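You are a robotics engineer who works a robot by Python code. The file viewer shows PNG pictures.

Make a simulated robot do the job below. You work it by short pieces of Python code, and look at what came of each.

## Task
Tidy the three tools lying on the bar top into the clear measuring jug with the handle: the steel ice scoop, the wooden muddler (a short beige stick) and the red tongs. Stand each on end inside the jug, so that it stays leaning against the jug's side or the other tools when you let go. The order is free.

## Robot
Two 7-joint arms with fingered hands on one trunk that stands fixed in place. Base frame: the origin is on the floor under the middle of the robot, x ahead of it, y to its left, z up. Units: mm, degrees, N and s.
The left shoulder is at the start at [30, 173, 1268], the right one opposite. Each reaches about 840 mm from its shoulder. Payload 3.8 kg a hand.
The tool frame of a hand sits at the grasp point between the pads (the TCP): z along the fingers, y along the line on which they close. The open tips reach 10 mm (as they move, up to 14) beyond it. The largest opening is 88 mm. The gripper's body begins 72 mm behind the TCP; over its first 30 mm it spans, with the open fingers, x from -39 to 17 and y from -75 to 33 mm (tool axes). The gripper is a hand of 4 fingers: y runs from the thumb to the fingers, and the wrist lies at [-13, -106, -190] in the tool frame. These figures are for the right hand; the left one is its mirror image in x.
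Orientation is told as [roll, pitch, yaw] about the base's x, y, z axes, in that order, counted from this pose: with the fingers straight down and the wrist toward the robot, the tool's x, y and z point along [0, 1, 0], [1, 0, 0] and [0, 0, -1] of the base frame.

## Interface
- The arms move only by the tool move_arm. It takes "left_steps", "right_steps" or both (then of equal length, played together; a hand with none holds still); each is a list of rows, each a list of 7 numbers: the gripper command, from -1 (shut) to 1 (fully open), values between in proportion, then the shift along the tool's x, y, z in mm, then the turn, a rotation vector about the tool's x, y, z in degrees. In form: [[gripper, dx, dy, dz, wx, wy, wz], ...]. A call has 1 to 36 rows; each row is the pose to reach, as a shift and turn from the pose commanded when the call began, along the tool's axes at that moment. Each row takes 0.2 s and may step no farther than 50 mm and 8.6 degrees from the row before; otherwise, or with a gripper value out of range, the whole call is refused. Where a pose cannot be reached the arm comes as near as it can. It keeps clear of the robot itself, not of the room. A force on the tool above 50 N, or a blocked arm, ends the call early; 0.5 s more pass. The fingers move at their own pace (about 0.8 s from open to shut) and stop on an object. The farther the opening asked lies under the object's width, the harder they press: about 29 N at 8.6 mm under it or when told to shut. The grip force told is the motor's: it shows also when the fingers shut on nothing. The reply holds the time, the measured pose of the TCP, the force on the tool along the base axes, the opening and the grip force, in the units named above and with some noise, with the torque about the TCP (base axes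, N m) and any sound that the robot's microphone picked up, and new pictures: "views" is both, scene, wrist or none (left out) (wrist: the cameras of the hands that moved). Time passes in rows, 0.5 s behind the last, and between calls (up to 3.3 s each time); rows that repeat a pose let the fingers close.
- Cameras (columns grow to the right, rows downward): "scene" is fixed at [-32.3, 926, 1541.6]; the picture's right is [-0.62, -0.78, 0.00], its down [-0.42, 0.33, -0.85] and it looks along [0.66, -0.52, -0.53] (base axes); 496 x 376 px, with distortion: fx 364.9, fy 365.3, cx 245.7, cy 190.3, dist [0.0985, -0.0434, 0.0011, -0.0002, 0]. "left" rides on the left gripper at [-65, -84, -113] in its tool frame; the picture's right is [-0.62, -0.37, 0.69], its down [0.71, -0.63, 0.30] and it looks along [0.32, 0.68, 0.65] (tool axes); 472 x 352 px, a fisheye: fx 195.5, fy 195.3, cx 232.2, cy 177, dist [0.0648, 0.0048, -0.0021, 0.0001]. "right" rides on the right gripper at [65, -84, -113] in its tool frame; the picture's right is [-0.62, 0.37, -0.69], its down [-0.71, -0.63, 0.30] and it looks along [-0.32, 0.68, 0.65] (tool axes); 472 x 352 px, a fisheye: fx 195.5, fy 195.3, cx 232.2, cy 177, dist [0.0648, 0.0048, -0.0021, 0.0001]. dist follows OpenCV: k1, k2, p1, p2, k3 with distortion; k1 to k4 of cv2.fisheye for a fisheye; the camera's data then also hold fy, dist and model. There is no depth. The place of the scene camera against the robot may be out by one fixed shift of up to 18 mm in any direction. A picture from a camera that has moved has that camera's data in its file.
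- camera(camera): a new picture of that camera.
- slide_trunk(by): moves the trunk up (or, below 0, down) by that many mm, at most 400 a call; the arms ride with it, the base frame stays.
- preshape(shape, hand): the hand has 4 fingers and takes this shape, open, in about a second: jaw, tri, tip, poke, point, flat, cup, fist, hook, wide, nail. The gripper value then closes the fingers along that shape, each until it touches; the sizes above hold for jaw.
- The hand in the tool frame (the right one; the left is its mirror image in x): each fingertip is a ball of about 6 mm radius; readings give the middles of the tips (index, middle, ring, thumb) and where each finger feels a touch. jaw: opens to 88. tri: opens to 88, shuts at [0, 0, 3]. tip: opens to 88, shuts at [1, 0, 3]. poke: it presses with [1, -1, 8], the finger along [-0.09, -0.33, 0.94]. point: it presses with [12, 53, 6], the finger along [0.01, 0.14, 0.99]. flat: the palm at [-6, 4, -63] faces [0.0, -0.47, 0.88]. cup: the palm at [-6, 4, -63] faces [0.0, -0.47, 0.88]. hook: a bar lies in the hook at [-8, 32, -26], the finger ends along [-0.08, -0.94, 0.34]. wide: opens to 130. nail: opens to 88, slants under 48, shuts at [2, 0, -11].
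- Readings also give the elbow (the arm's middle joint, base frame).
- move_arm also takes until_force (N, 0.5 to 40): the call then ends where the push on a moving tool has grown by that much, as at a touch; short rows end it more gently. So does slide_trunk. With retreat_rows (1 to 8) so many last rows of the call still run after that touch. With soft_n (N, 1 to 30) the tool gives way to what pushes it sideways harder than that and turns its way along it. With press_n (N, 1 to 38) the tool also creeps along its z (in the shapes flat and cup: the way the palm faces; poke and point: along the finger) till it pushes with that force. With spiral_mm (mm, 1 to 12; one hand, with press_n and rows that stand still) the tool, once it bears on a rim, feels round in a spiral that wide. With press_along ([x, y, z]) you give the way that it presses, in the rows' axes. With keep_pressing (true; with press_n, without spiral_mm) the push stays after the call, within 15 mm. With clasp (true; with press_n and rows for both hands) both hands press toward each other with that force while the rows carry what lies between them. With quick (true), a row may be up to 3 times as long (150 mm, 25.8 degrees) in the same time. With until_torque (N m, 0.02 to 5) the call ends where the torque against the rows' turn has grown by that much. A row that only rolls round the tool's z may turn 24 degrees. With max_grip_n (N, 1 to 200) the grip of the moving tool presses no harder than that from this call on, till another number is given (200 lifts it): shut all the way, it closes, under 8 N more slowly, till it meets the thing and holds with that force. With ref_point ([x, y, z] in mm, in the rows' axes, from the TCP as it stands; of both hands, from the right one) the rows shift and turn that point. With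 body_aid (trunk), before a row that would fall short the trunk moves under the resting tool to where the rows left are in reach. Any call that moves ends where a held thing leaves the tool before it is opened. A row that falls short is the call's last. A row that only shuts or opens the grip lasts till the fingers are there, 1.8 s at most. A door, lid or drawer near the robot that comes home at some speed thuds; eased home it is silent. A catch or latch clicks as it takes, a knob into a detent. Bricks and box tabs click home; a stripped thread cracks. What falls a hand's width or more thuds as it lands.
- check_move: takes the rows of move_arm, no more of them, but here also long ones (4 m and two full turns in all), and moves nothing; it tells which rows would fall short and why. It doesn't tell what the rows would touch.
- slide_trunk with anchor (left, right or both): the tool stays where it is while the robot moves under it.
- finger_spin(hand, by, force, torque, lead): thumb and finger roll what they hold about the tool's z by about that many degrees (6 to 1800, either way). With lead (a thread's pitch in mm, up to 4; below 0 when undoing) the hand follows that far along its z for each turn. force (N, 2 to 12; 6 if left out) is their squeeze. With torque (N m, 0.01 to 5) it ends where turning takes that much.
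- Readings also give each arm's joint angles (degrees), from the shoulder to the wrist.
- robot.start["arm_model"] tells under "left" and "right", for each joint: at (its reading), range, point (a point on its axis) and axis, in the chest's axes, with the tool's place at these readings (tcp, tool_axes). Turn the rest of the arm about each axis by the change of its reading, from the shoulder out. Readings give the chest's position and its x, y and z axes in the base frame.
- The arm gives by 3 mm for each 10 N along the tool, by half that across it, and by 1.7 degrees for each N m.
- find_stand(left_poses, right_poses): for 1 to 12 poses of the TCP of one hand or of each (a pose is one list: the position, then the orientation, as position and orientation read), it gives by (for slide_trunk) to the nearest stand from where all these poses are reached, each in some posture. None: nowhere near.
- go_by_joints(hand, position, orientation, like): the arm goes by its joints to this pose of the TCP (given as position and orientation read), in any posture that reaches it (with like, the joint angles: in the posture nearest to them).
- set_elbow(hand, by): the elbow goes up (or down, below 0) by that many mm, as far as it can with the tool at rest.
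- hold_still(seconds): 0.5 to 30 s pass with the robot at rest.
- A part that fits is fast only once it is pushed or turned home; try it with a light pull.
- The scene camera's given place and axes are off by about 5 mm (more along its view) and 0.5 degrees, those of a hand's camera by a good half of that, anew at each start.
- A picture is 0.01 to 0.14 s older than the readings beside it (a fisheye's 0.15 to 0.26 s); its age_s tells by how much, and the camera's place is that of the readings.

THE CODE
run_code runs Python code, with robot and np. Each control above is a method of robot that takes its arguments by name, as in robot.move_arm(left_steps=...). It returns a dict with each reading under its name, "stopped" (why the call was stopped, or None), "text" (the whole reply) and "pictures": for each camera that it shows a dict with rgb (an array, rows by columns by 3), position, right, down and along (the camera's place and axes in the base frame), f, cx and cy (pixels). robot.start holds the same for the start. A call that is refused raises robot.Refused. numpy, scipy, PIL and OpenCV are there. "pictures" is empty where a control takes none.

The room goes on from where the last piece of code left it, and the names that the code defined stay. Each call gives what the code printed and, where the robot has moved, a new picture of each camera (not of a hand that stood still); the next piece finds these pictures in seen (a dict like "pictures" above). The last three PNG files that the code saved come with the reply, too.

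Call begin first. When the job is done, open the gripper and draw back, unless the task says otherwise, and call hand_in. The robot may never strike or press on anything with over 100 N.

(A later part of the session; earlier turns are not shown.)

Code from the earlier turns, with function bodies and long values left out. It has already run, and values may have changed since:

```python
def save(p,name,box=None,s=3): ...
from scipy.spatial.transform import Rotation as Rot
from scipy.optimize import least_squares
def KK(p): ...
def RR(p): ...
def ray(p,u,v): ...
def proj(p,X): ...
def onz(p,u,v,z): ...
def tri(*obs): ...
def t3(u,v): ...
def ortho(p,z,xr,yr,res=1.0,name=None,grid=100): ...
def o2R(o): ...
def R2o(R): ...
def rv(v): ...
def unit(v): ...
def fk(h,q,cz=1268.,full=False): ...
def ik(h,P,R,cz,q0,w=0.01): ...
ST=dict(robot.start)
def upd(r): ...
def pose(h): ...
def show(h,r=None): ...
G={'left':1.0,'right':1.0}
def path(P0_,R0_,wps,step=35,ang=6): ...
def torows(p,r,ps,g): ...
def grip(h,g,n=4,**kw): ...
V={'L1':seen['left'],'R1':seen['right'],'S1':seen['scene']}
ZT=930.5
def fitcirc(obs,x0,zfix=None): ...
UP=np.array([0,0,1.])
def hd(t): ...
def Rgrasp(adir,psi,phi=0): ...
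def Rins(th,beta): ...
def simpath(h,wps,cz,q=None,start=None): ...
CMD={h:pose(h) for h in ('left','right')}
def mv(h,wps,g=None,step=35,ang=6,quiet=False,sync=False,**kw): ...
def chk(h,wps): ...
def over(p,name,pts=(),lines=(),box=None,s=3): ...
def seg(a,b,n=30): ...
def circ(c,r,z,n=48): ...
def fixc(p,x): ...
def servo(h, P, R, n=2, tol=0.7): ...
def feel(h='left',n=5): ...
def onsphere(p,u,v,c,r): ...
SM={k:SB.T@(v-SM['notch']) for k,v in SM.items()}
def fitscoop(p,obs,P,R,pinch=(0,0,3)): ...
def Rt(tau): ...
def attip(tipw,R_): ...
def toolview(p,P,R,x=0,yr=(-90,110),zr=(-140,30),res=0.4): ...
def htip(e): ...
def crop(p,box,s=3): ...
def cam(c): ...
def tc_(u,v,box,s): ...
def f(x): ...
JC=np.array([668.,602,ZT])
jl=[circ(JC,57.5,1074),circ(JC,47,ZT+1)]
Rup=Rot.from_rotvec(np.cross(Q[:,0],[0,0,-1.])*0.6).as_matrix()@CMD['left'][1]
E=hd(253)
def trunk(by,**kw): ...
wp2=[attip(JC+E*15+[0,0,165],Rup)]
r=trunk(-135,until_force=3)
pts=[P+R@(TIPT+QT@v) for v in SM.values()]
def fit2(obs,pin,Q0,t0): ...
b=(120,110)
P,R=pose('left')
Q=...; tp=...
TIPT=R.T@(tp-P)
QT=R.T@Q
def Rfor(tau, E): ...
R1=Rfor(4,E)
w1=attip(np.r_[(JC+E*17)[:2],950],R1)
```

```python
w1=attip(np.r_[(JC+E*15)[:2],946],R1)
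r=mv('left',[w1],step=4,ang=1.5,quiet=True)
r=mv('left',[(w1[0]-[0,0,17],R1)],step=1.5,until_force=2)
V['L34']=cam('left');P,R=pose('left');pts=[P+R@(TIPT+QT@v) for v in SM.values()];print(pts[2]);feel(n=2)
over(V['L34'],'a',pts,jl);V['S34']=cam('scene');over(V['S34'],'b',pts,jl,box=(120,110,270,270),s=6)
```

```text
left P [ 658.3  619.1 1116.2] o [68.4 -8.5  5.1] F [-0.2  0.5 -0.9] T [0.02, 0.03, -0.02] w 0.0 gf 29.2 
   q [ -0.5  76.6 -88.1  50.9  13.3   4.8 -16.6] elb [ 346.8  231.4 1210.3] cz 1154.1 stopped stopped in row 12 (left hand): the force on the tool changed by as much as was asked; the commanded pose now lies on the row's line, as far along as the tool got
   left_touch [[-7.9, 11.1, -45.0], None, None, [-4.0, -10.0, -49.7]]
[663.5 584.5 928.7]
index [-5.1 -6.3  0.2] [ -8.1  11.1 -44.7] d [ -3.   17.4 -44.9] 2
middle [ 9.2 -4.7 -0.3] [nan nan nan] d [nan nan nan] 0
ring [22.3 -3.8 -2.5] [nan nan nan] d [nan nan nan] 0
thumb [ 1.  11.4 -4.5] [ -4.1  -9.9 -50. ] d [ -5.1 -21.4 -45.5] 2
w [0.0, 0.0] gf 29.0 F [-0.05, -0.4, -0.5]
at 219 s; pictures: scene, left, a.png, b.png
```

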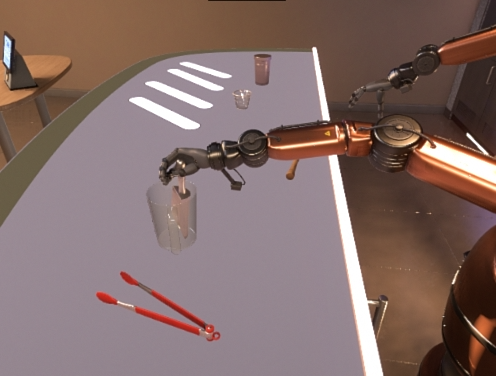

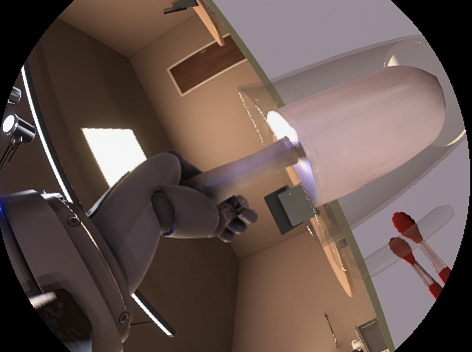

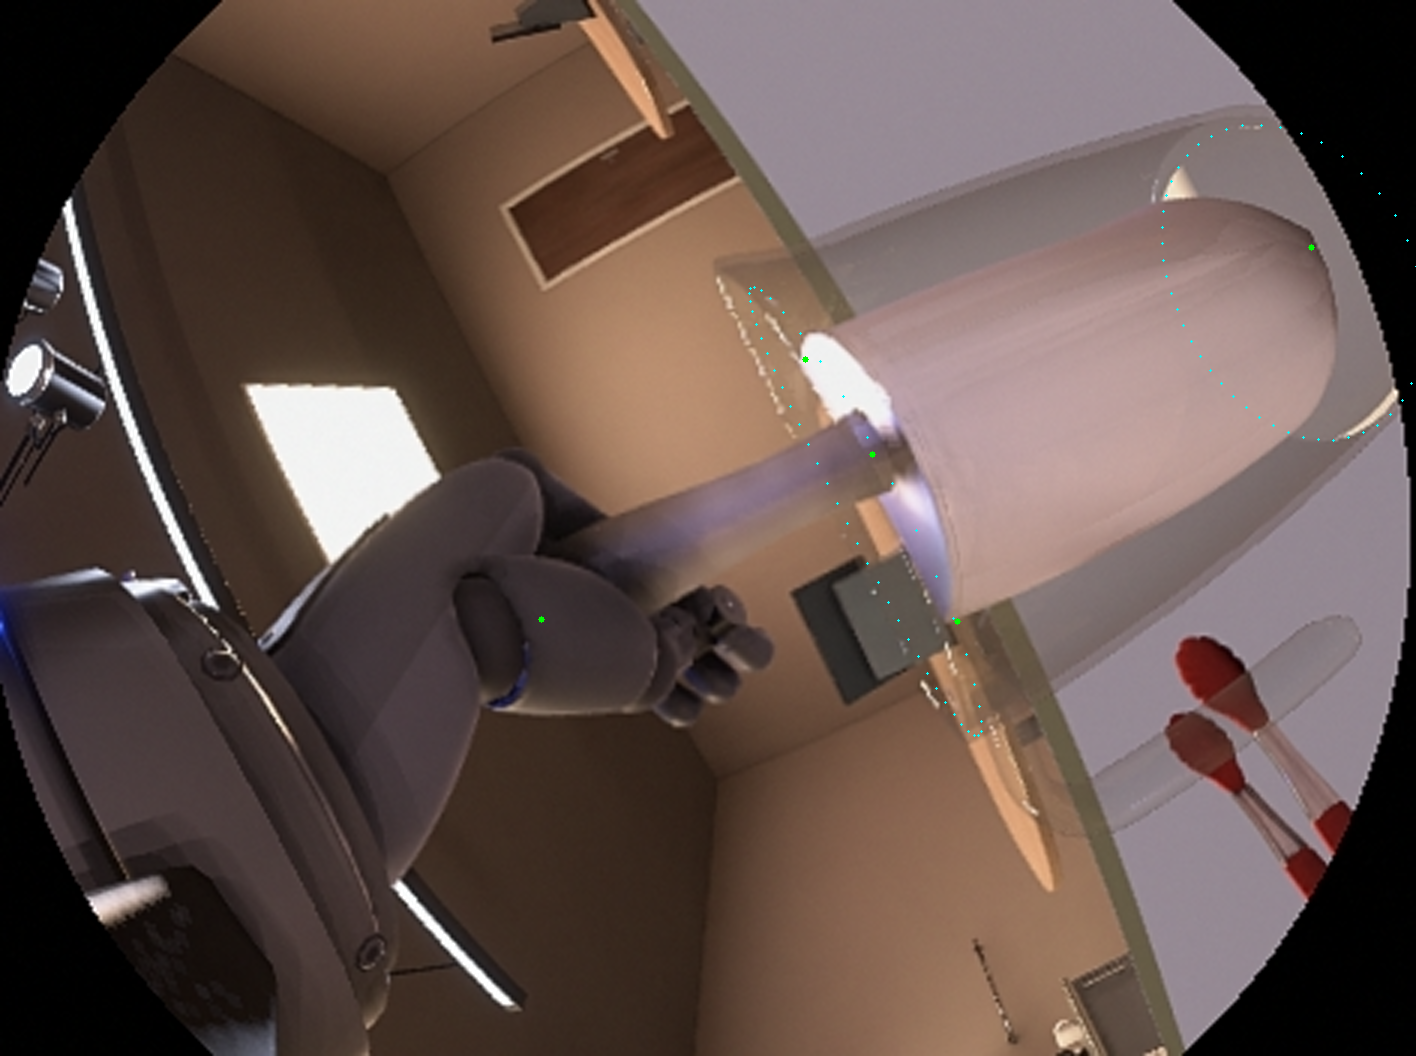

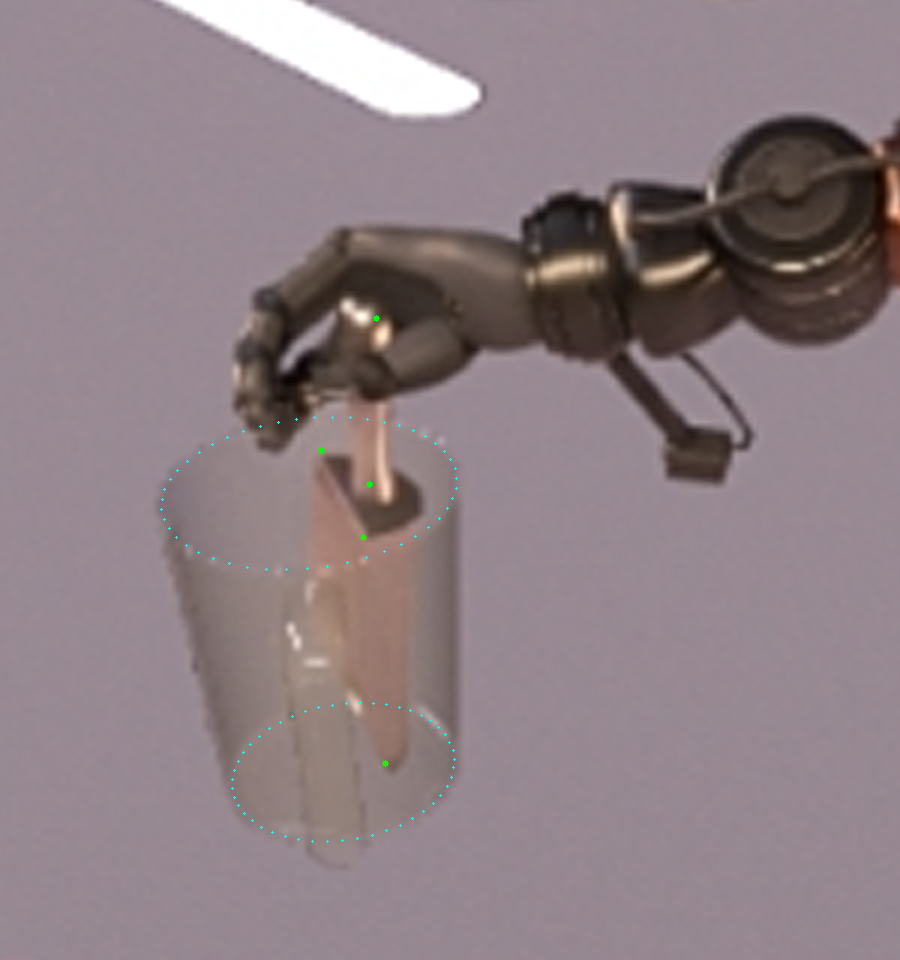

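```python
P,R=pose('left');tipw=P+R@TIPT
R2=rv(np.cross(UP,E)*4.3)@R
w2=attip(tipw+[0,0,-0.5],R2)
r=mv('left',[w2],step=2,ang=0.7,until_force=2.5);feel(n=2)
V['L35']=cam('left');P,R=pose('left');pts=[P+R@(TIPT+QT@v) for v in SM.values()];print(pts[2])
over(V['L35'],'a',pts,jl);V['S35']=cam('scene');over(V['S35'],'b',pts,jl,box=(120,110,270,270),s=6)
```

```text
left P [ 656.   611.1 1117.7] o [70.4 -9.6  4.9] F [0.2 0.2 2.3] T [-0.09, 0.0, 0.02] w 0.0 gf 29.3 
   q [ -2.9  79.2 -92.   55.   14.5   2.1 -14.5] elb [ 346.8  213.1 1206.3] cz 1154.2 stopped stopped in row 6 (left hand): the force on the tool changed by as much as was asked; the commanded pose now lies on the row's line, as far along as the tool got
   left_touch [[-7.0, 11.5, -44.9], None, None, [-3.9, -10.3, -50.2]]
index [-5.1 -6.3  0.2] [ -8.3  10.8 -45. ] d [ -3.2  17.1 -45.2] 2
middle [ 9.2 -4.7 -0.3] [nan nan nan] d [nan nan nan] 0
ring [22.3 -3.8 -2.5] [nan nan nan] d [nan nan nan] 0
thumb [ 1.  11.4 -4.5] [ -4.   -9.8 -49.3] d [ -5.  -21.1 -44.8] 2
w [0.0, 0.0] gf 29.2 F [0.0, -0.35, 2.4]
[664.8 584.8 929.2]
at 222 s; pictures: scene, left, a.png, b.png
```

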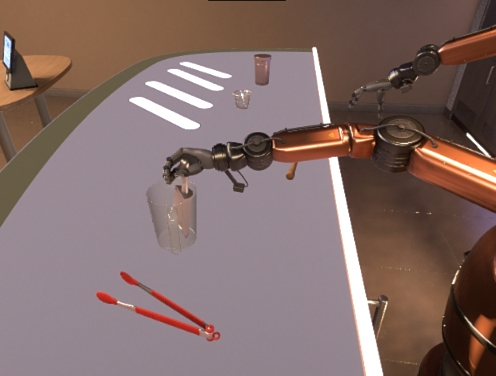

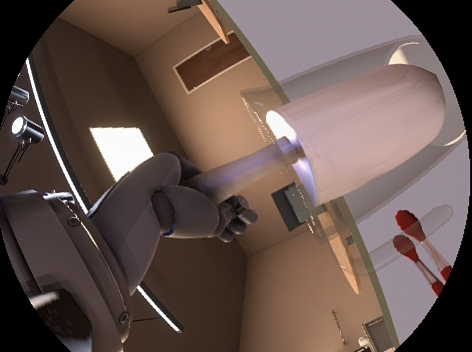

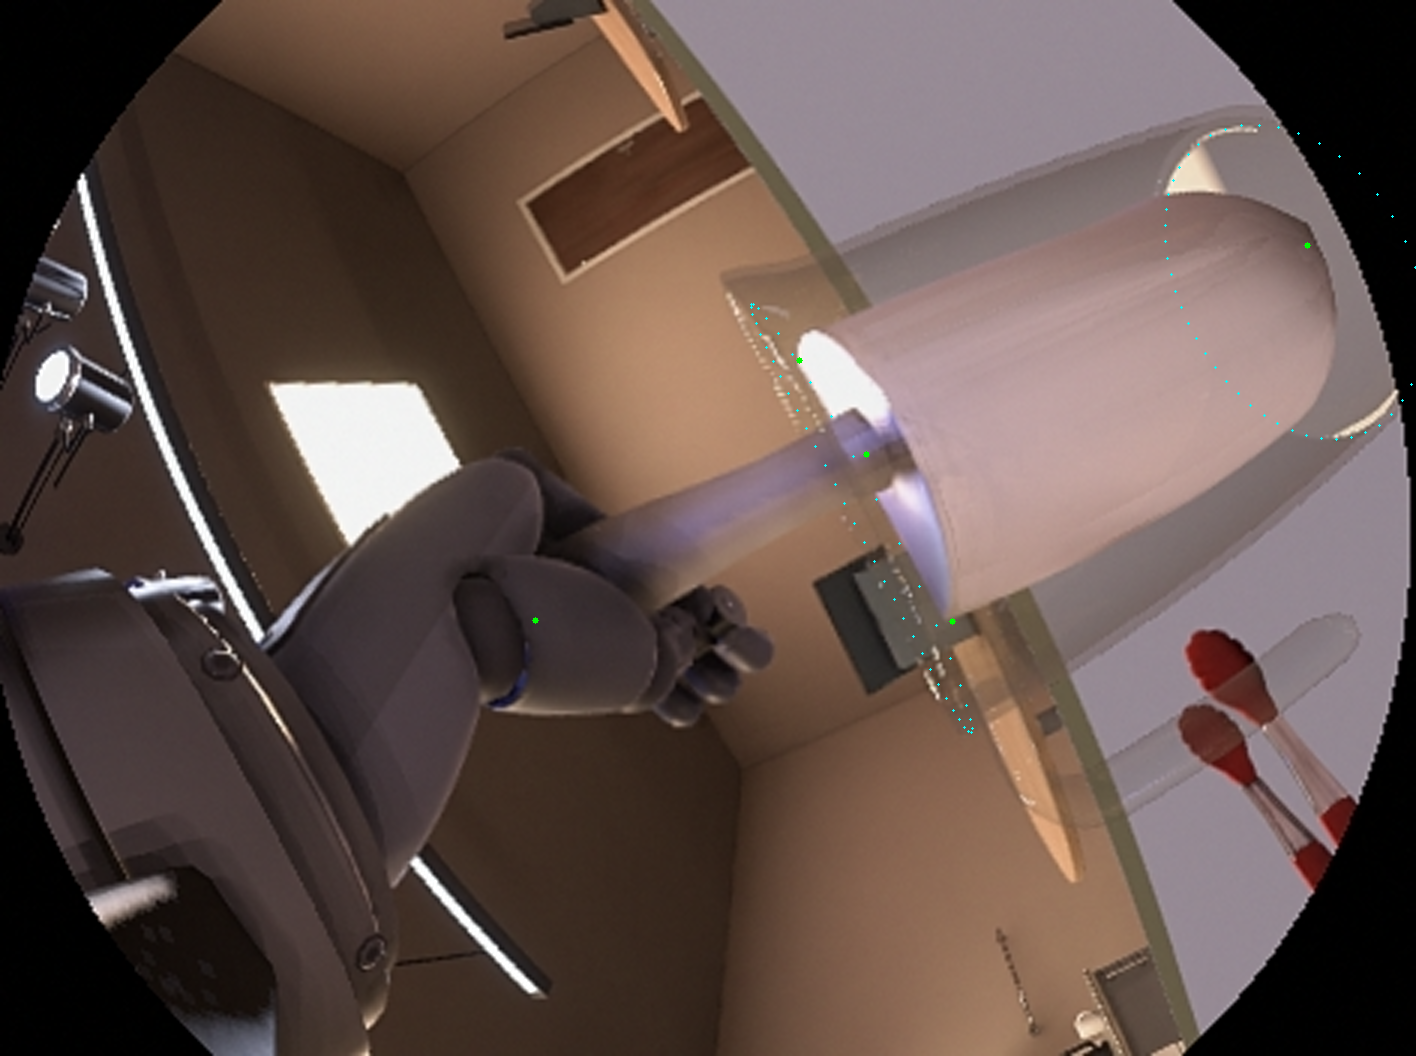

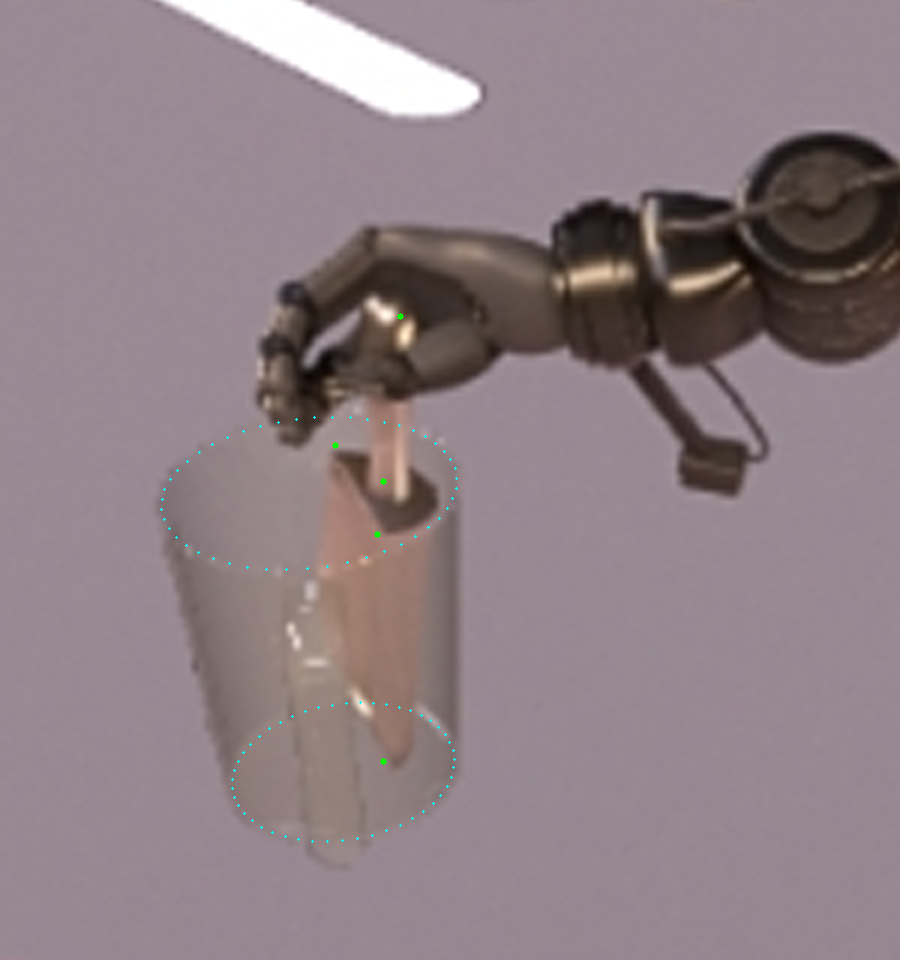

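```python
P,R=CMD['left']
r=mv('left',[(P+E*7+[0,0,0.3],R)],step=1.5)
for g in (-0.9,-0.75,-0.5,0.0,0.3):
    G['left']=g;r=upd(robot.move_arm(left_steps=[[g,0,0,0,0,0,0]]*3));print(g,r['left_grip_width'],r.get('left_touch'),r['left_contact_force'])
V['L36']=cam('left');over(V['L36'],'a',[],jl);V['S36']=cam('scene');over(V['S36'],'b',[],jl,box=(120,110,270,270),s=6)
```

```text
left P [ 651.8  605.8 1119.7] o [70.8 -9.9  4.8] F [0.6 0.6 0. ] T [0.02, -0.02, 0.0] w 0.0 gf 28.9 
   q [ -4.8  79.9 -92.9  58.   14.8   0.8 -13.9] elb [ 349.8  200.9 1207.8] cz 1154.1 stopped None
   left_touch [[-7.9, 10.9, -45.2], None, None, [-3.8, -10.4, -50.2]]
-0.9 1.2 None [-0.5, -0.8, 0.3]
-0.75 4.9 None [-0.1, 0.5, -0.3]
-0.5 10.1 None [-0.6, 0.7, 0.5]
0.0 15.2 None [0.0, -0.1, 0.5]
0.3 57.0 None [1.0, -0.2, 0.7]
at 244 s; pictures: scene, left, a.png, b.png
```

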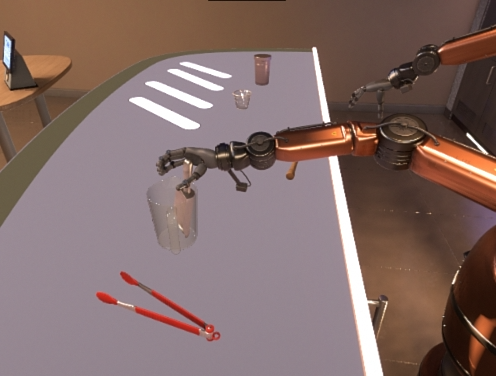

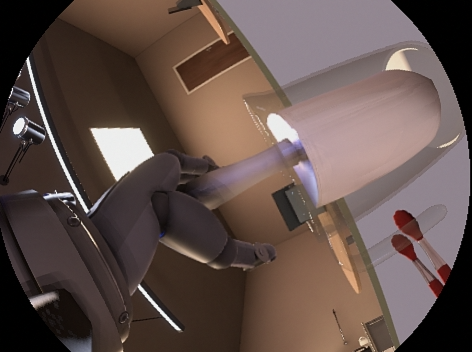

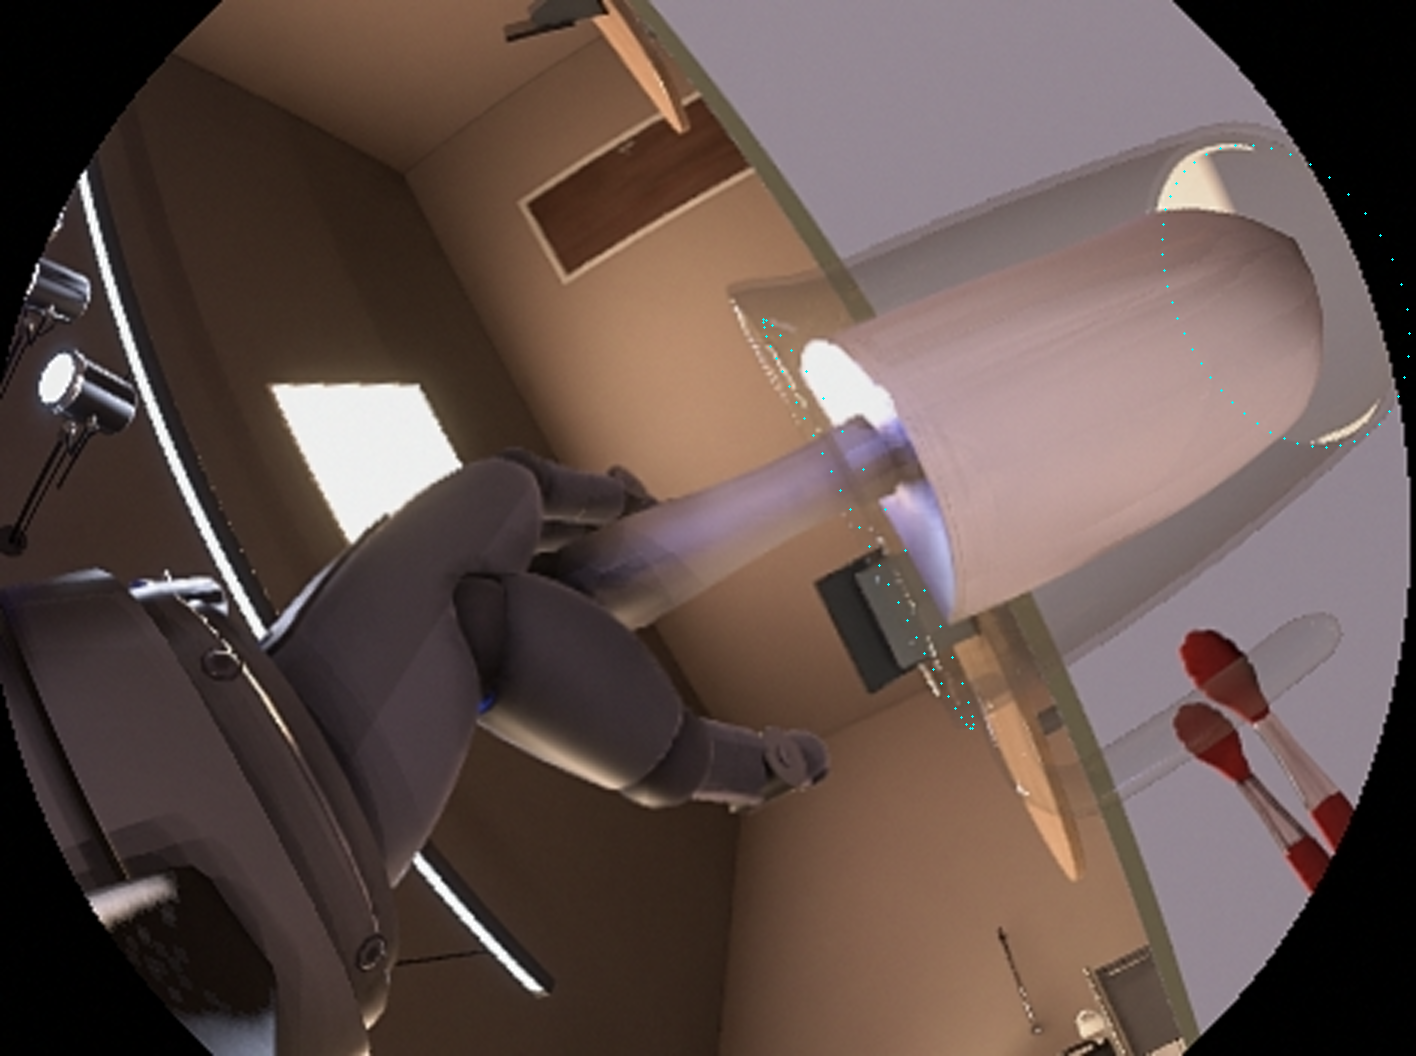

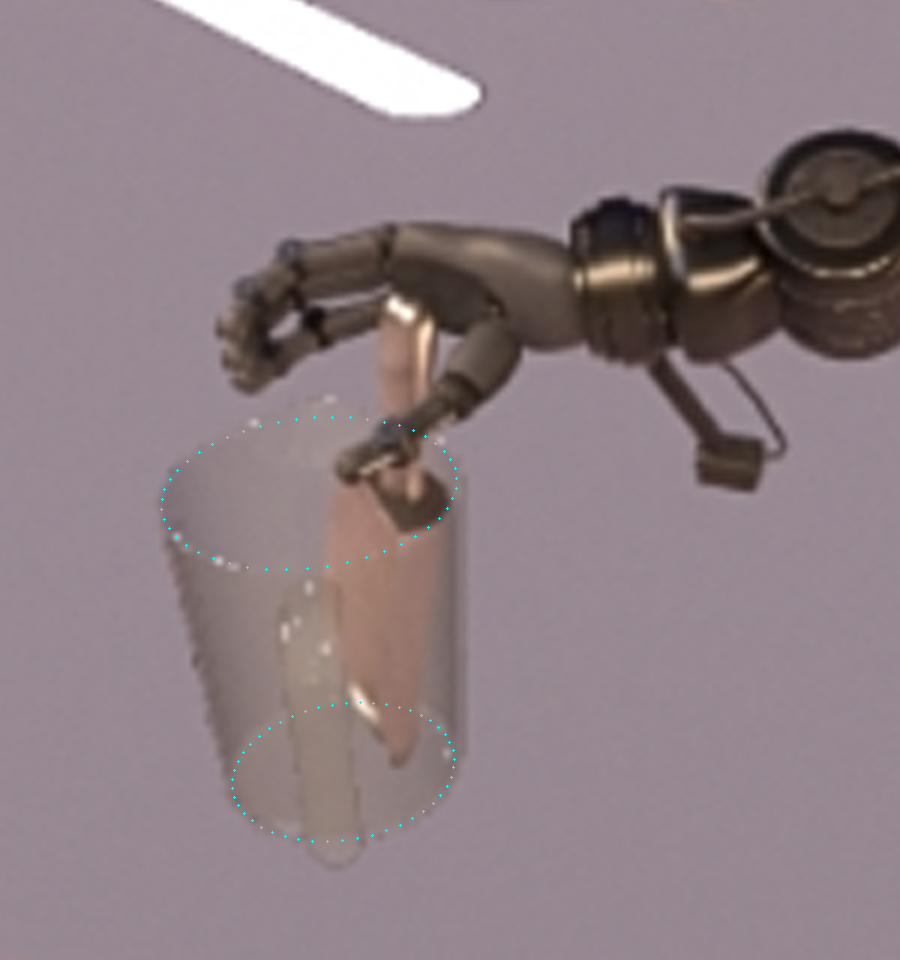

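```python
P,R=CMD['left']
r=mv('left',[(P+E*6+[0,0,15],R),(P+E*15+[0,0,80],R)],step=6,until_force=3)
save(cam('scene'),'b',(120,110,270,270),6)
if not r['stopped']:
    wp=[([560,520,1230],o2R([50,-5,15])),([500,560,1230],o2R([10,-10,50])),([480,620,1200],o2R([0,-12,45]))]
    print(chk('left',wp));simpath('left',wp,1154)
```

```text
left P [ 648.3  591.8 1198.6] o [70.8 -9.8  4.8] F [-0.4 -0.6 -0.3] T [0.02, 0.01, 0.01] w 57.0 gf 0.0 
   q [ -9.9  69.6 -89.1  59.    9.    4.8 -19.8] elb [ 335.3  195.6 1269.3] cz 1154.2 stopped None
every row is in reach
left fingertips at the last pose, as now bent (base frame): [[506.0, 641.0, 1204.0], [496.0, 652.0, 1203.0], [487.0, 661.0, 1207.0], [455.0, 597.0, 1189.0]]
[ 560  520 1230] [50. -5. 15.] q [-30.2  50.8 -86.2  77.9   7.3  20.1 -25.5] err 0.0 elb [ 264.8  152.6 1376.8] wr [ 482.5  357.1 1351.9] 527
[ 500  560 1230] [ 10. -10.  50.] q [-23.1  41.3 -87.6  74.   23.1  36.5  -3.3] err 0.0 elb [ 240.4  207.6 1398.5] wr [ 427.5  441.7 1397.9] 538
[ 480  620 1200] [  0. -12.  45.] q [ -4.6  28.5 -66.   75.5  33.5  27.8 -24.1] err 0.0 elb [ 198.2  286.  1407.5] wr [ 369.9  527.7 1363.6] 534
at 248 s; pictures: scene, left, b.png
```

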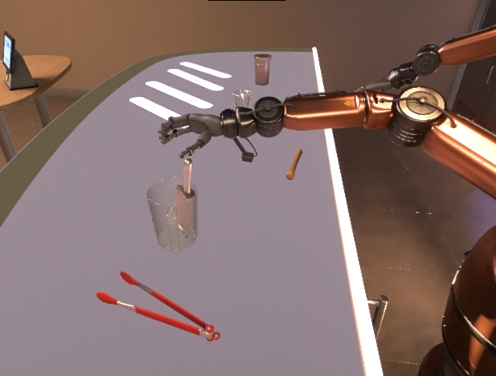

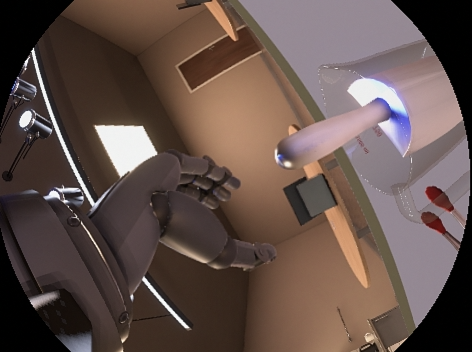

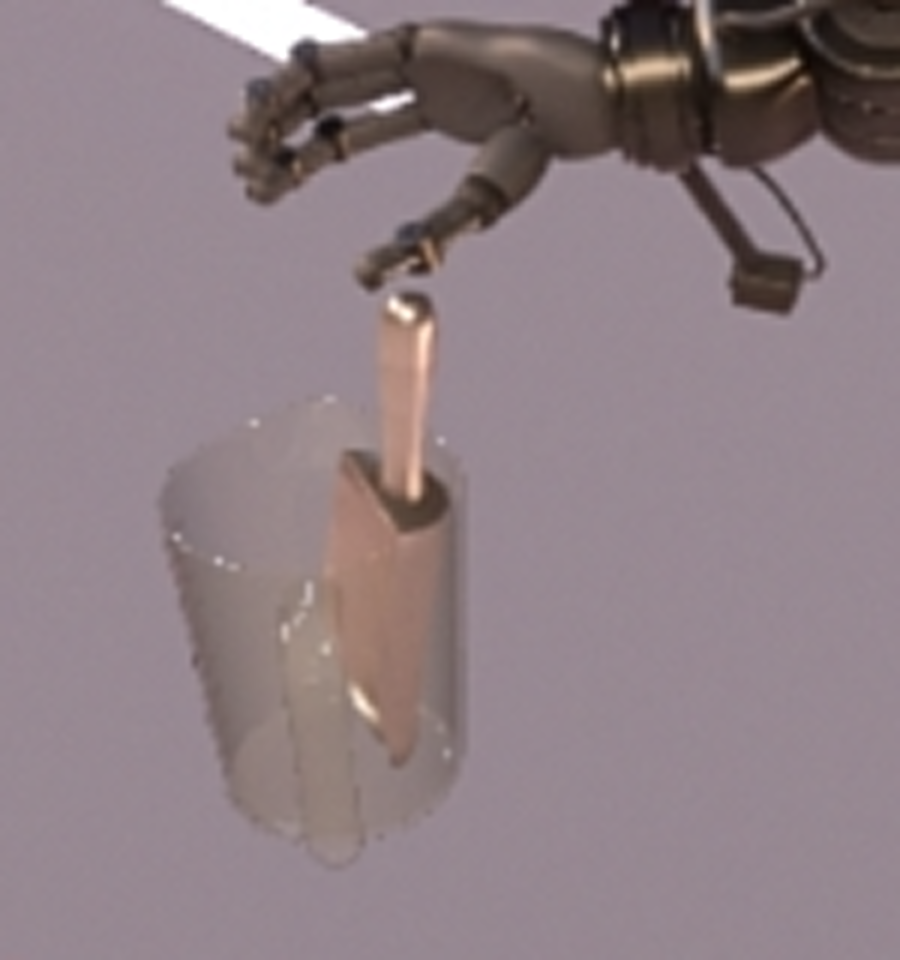

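```python
P,R=CMD['left']
mv('left',[(P+E*15+[0,0,30],R)]+wp)
V['L37']=cam('left');V['S37']=cam('scene')
over(V['L37'],'a',[],jl,box=(250,0,472,200),s=6)
ortho(V['L37'],1074,(580,760),(510,690),0.25,'b',grid=50);
```

```text
left P [ 478.2  621.2 1200.2] o [  0.5 -12.6  44.6] F [1.  0.1 0.2] T [0.02, 0.0, -0.02] w 57.0 gf 0.0 
   q [ -4.4  27.3 -64.6  76.6  31.7  26.2 -24.1] elb [ 194.9  289.  1409.2] cz 1154.1 stopped None
at 251 s; pictures: scene, left, a.png, b.png
```

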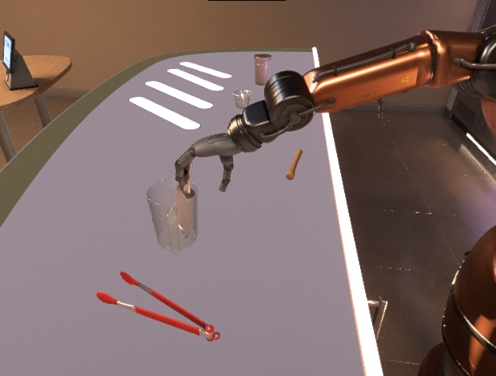

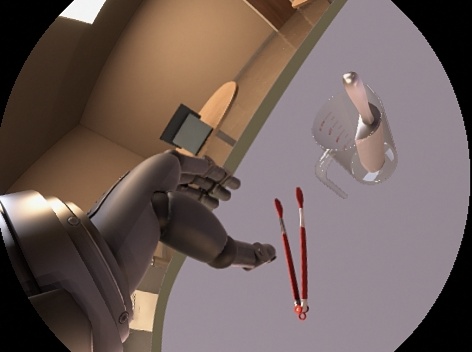

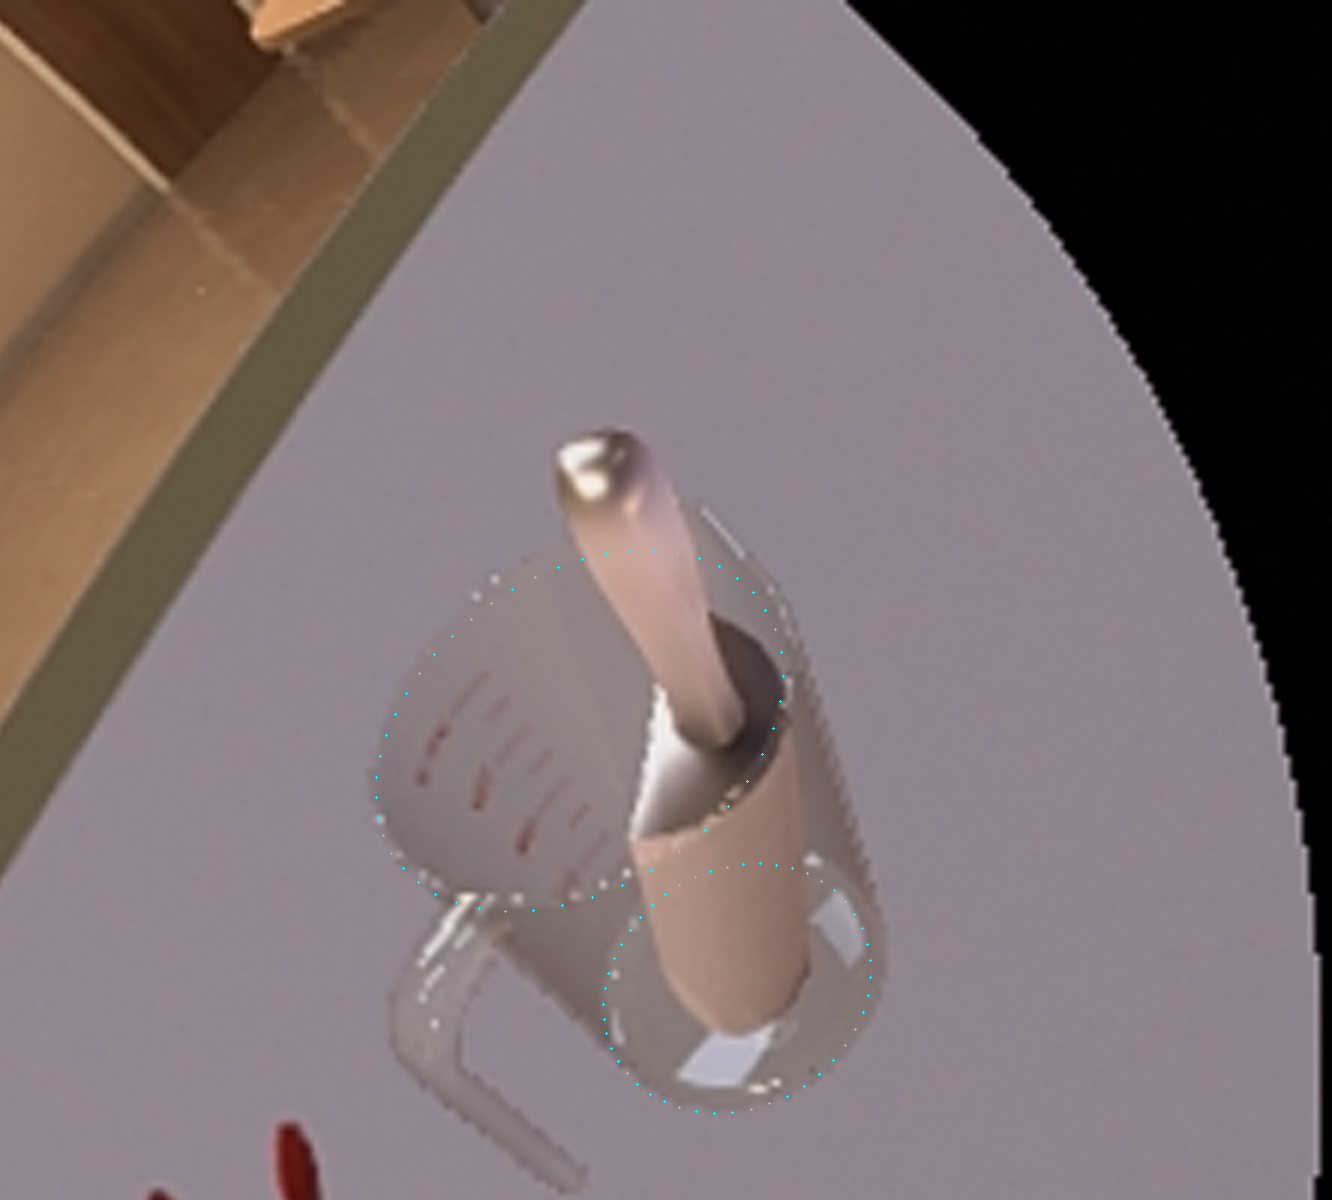

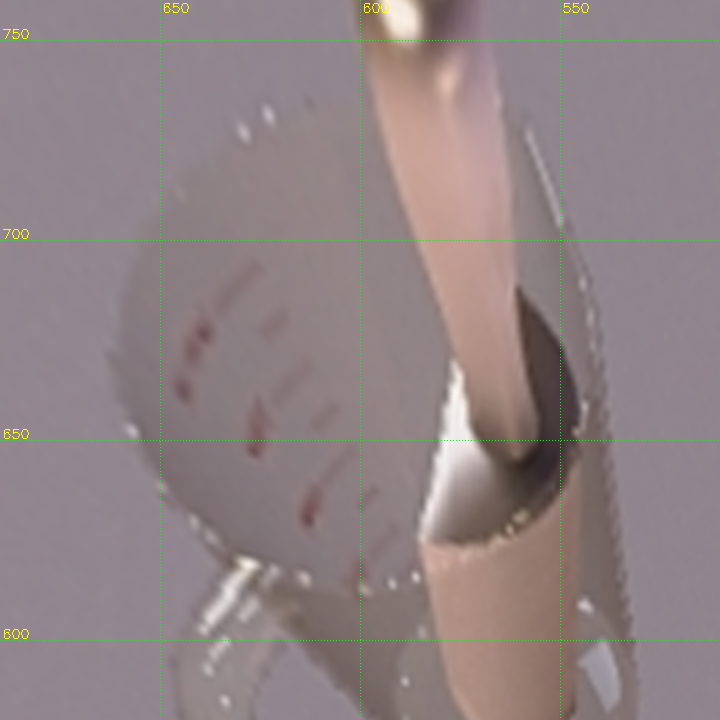

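```python
JC=np.array([670.5,601.5,ZT]);jl=[circ(JC,60,1074),circ(JC,48,ZT+1)]
CMD['right']=pose('right')
print(chk('right',[([430,-330,1220],o2R([0,0,0]))]))
mv('right',[([430,-330,1220],o2R([0,0,0]))])
Rg=Rgrasp(-54,5)
wp=[([450,450,1230],o2R([0,-5,40])),([560,280,1180],Rg),([680,200,1040],Rg)]
print(chk('left',wp));mv('left',wp,g=0.3)
V['L38']=cam('left');save(V['L38'],'a')
mv('left',[([728,122,1010],Rg)]);V['L39']=cam('left');save(V['L39'],'b')
ortho(V['L38'],944,(660,860),(-40,200),0.33,'c',grid=50);
```

```text
every row is in reach
right fingertips at the last pose, as now bent (base frame): [[479.0, -326.0, 1218.0], [480.0, -340.0, 1217.0], [480.0, -354.0, 1220.0], [380.0, -331.0, 1219.0]]
right P [ 428.9 -329.9 1221. ] o [0.  0.1 0.2] F [ 0.4 -0.7 -0.2] T [-0.01, 0.0, 0.02] w 87.5 gf 0.1 
   q [ 23.6  -5.9   8.8 107.5  -9.1  37.8 -16.2] elb [  32.9 -283.  1460.4] cz 1154.1 stopped None
every row is in reach
left fingertips at the last pose, as now bent (base frame): [[710.0, 219.0, 1033.0], [701.0, 230.0, 1031.0], [694.0, 241.0, 1034.0], [651.0, 182.0, 1032.0]]
left P [ 679.1  201.7 1034.7] o [-4.6 -0.5 35.9] F [ 0.3  0.5 -0.3] T [-0.01, 0.02, 0.0] w 57.0 gf 0.0 
   q [-34.9  69.9 -69.7  69.9  38.3  32.8  18.1] elb [ 301.1   69.6 1302. ] cz 1154.7 stopped None
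left P [ 726.1  125.1 1005. ] o [-4.7 -0.6 36. ] F [-1.1  0.5  0.5] T [-0.02, 0.01, -0.02] w 57.0 gf 0.1 
   q [-29.6  83.1 -73.4  44.5  36.1  44.7  36. ] elb [ 328.9   61.9 1228.7] cz 1154.7 stopped None
at 259 s; pictures: scene, right, left, a.png, b.png, c.png
```

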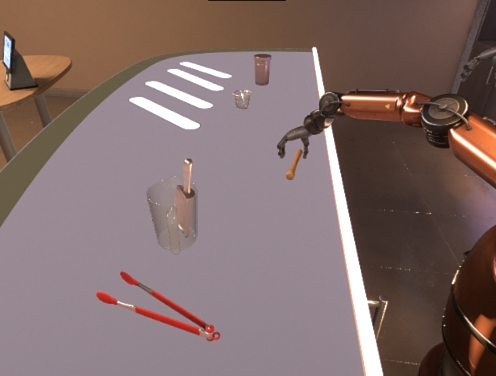

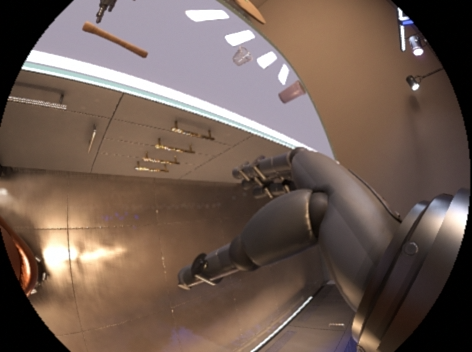

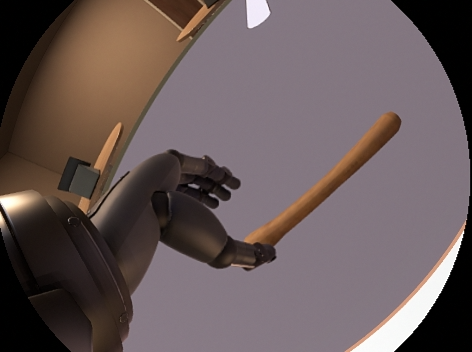

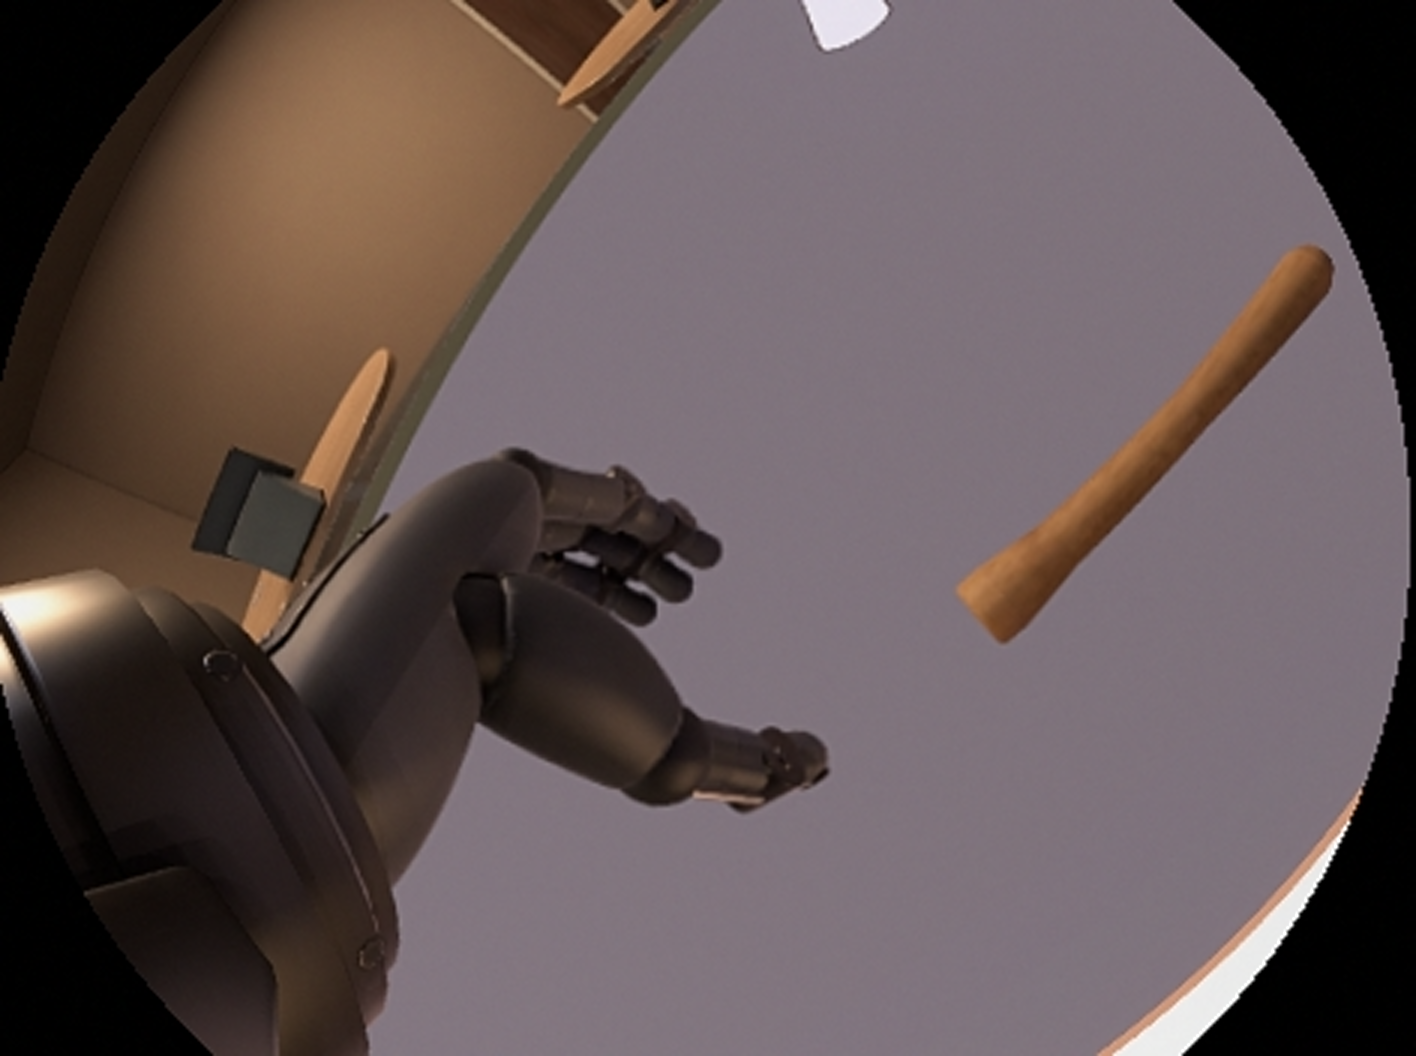

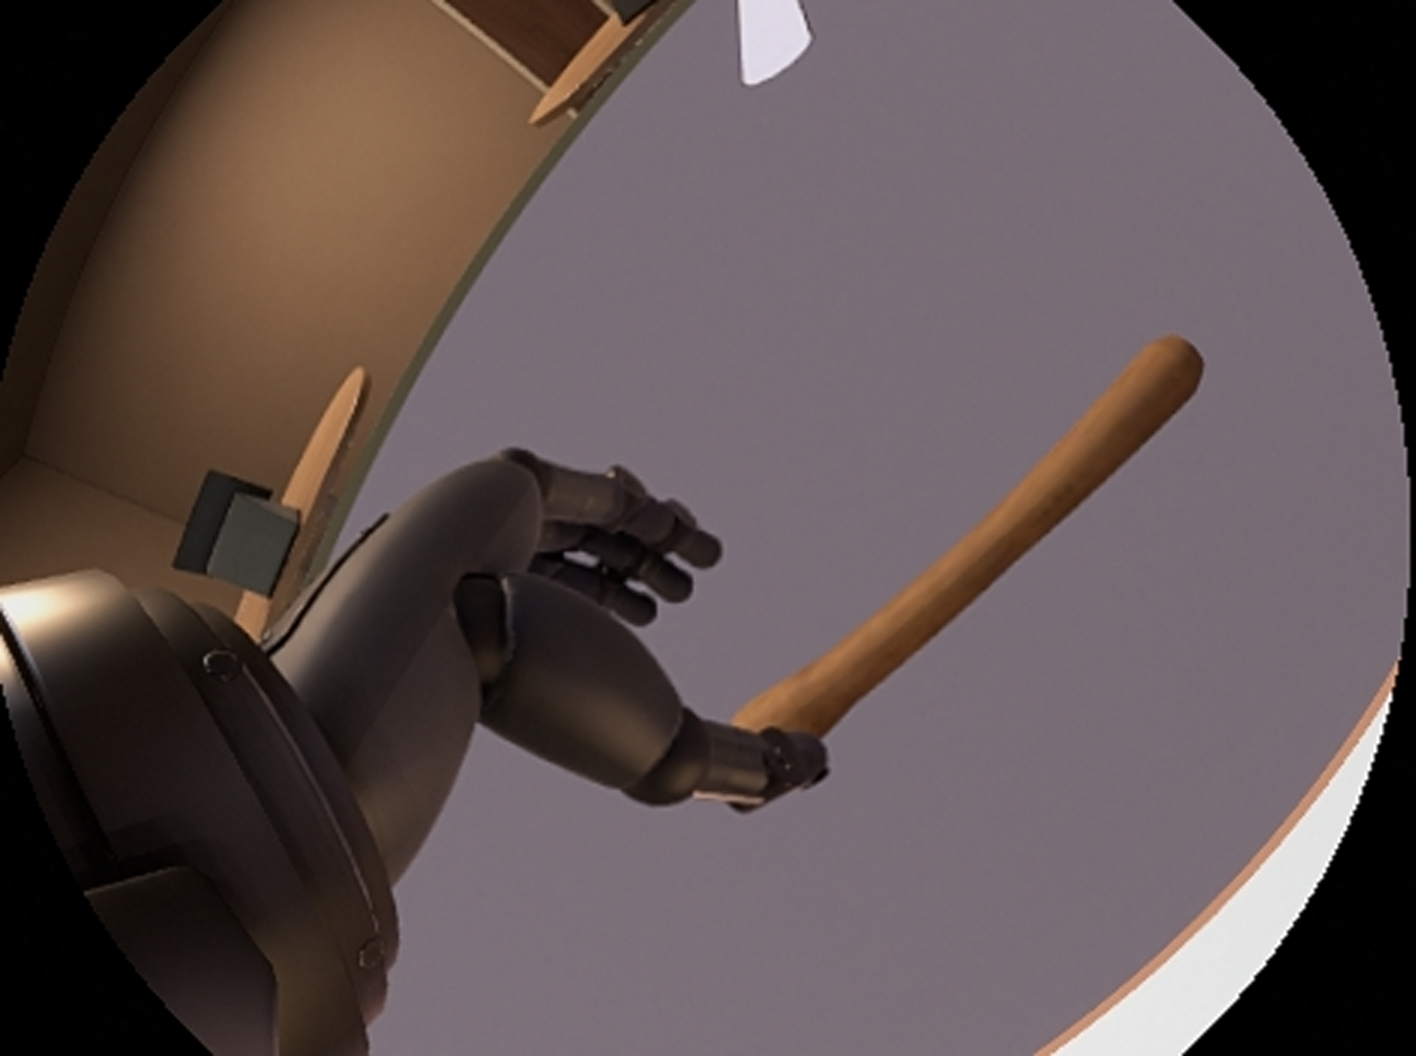

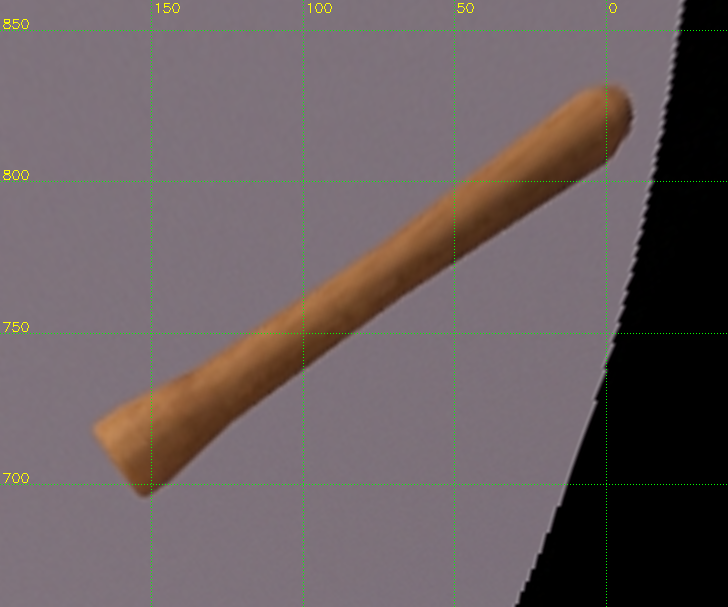

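```python
print(tri((V['L38'],*t3(1318,258)),(V['L39'],*t3(1190,350))),onz(V['L39'],*t3(870,655),944),onz(V['L38'],*t3(1090,515),944))
Rg=Rgrasp(-55,5);PG=np.array([738.5,115.5,943.])
print(chk('left',[(PG,Rg)]))
mv('left',[(PG+[0,0,30],Rg)],g=0.1,sync=True);servo('left',PG+[0,0,30],Rg,n=1)
r=mv('left',[(CMD['left'][0]-[0,0,40],Rg)],step=2.5,until_force=2.5)
save(cam('left'),'a')
```

```text
(array([830.3,  -9.1, 934.3]), array([1.1, 1.1])) [736.6 114.8 944. ] [738.2 116.4 944. ]
every row is in reach
left fingertips at the last pose, as now bent (base frame): [[769.0, 135.0, 936.0], [760.0, 146.0, 933.0], [753.0, 158.0, 936.0], [709.0, 99.0, 935.0]]
left P [739.  115.4 972.5] o [-4.8  0.3 35.1] F [-0.7  0.5 -0.6] T [0.01, 0.0, 0.0] w 46.7 gf 0.1 
   q [-24.   87.8 -73.1  33.8  35.5  47.1  40.2] elb [ 333.7   81.7 1195.1] cz 1154.7 stopped None
left P [738.4 115.4 971.7] o [-4.8  0.3 35. ] F [ 0.2 -0.1  0.9] T [0.04, 0.01, 0.01] w 47.7 gf 0.1 
   q [-24.3  87.6 -73.   34.2  35.5  46.9  40. ] elb [ 336.6   76.6 1191.8] cz 1154.7 stopped None
left P [740.2 114.7 941.4] o [-4.8  0.2 35. ] F [0.  0.7 1.5] T [0.06, -0.03, 0.0] w 47.9 gf 0.0 
   q [-22.5  90.8 -72.6  32.3  35.   44.9  42.1] elb [ 343.8   79.9 1170.6] cz 1155.5 stopped stopped in row 16 (left hand): the force on the tool changed by as much as was asked; the commanded pose now lies on the row's line, as far along as the tool got
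   left_touch [None, [13.6, 28.9, 10.4], None, None]
at 264 s; pictures: scene, left, a.png
```

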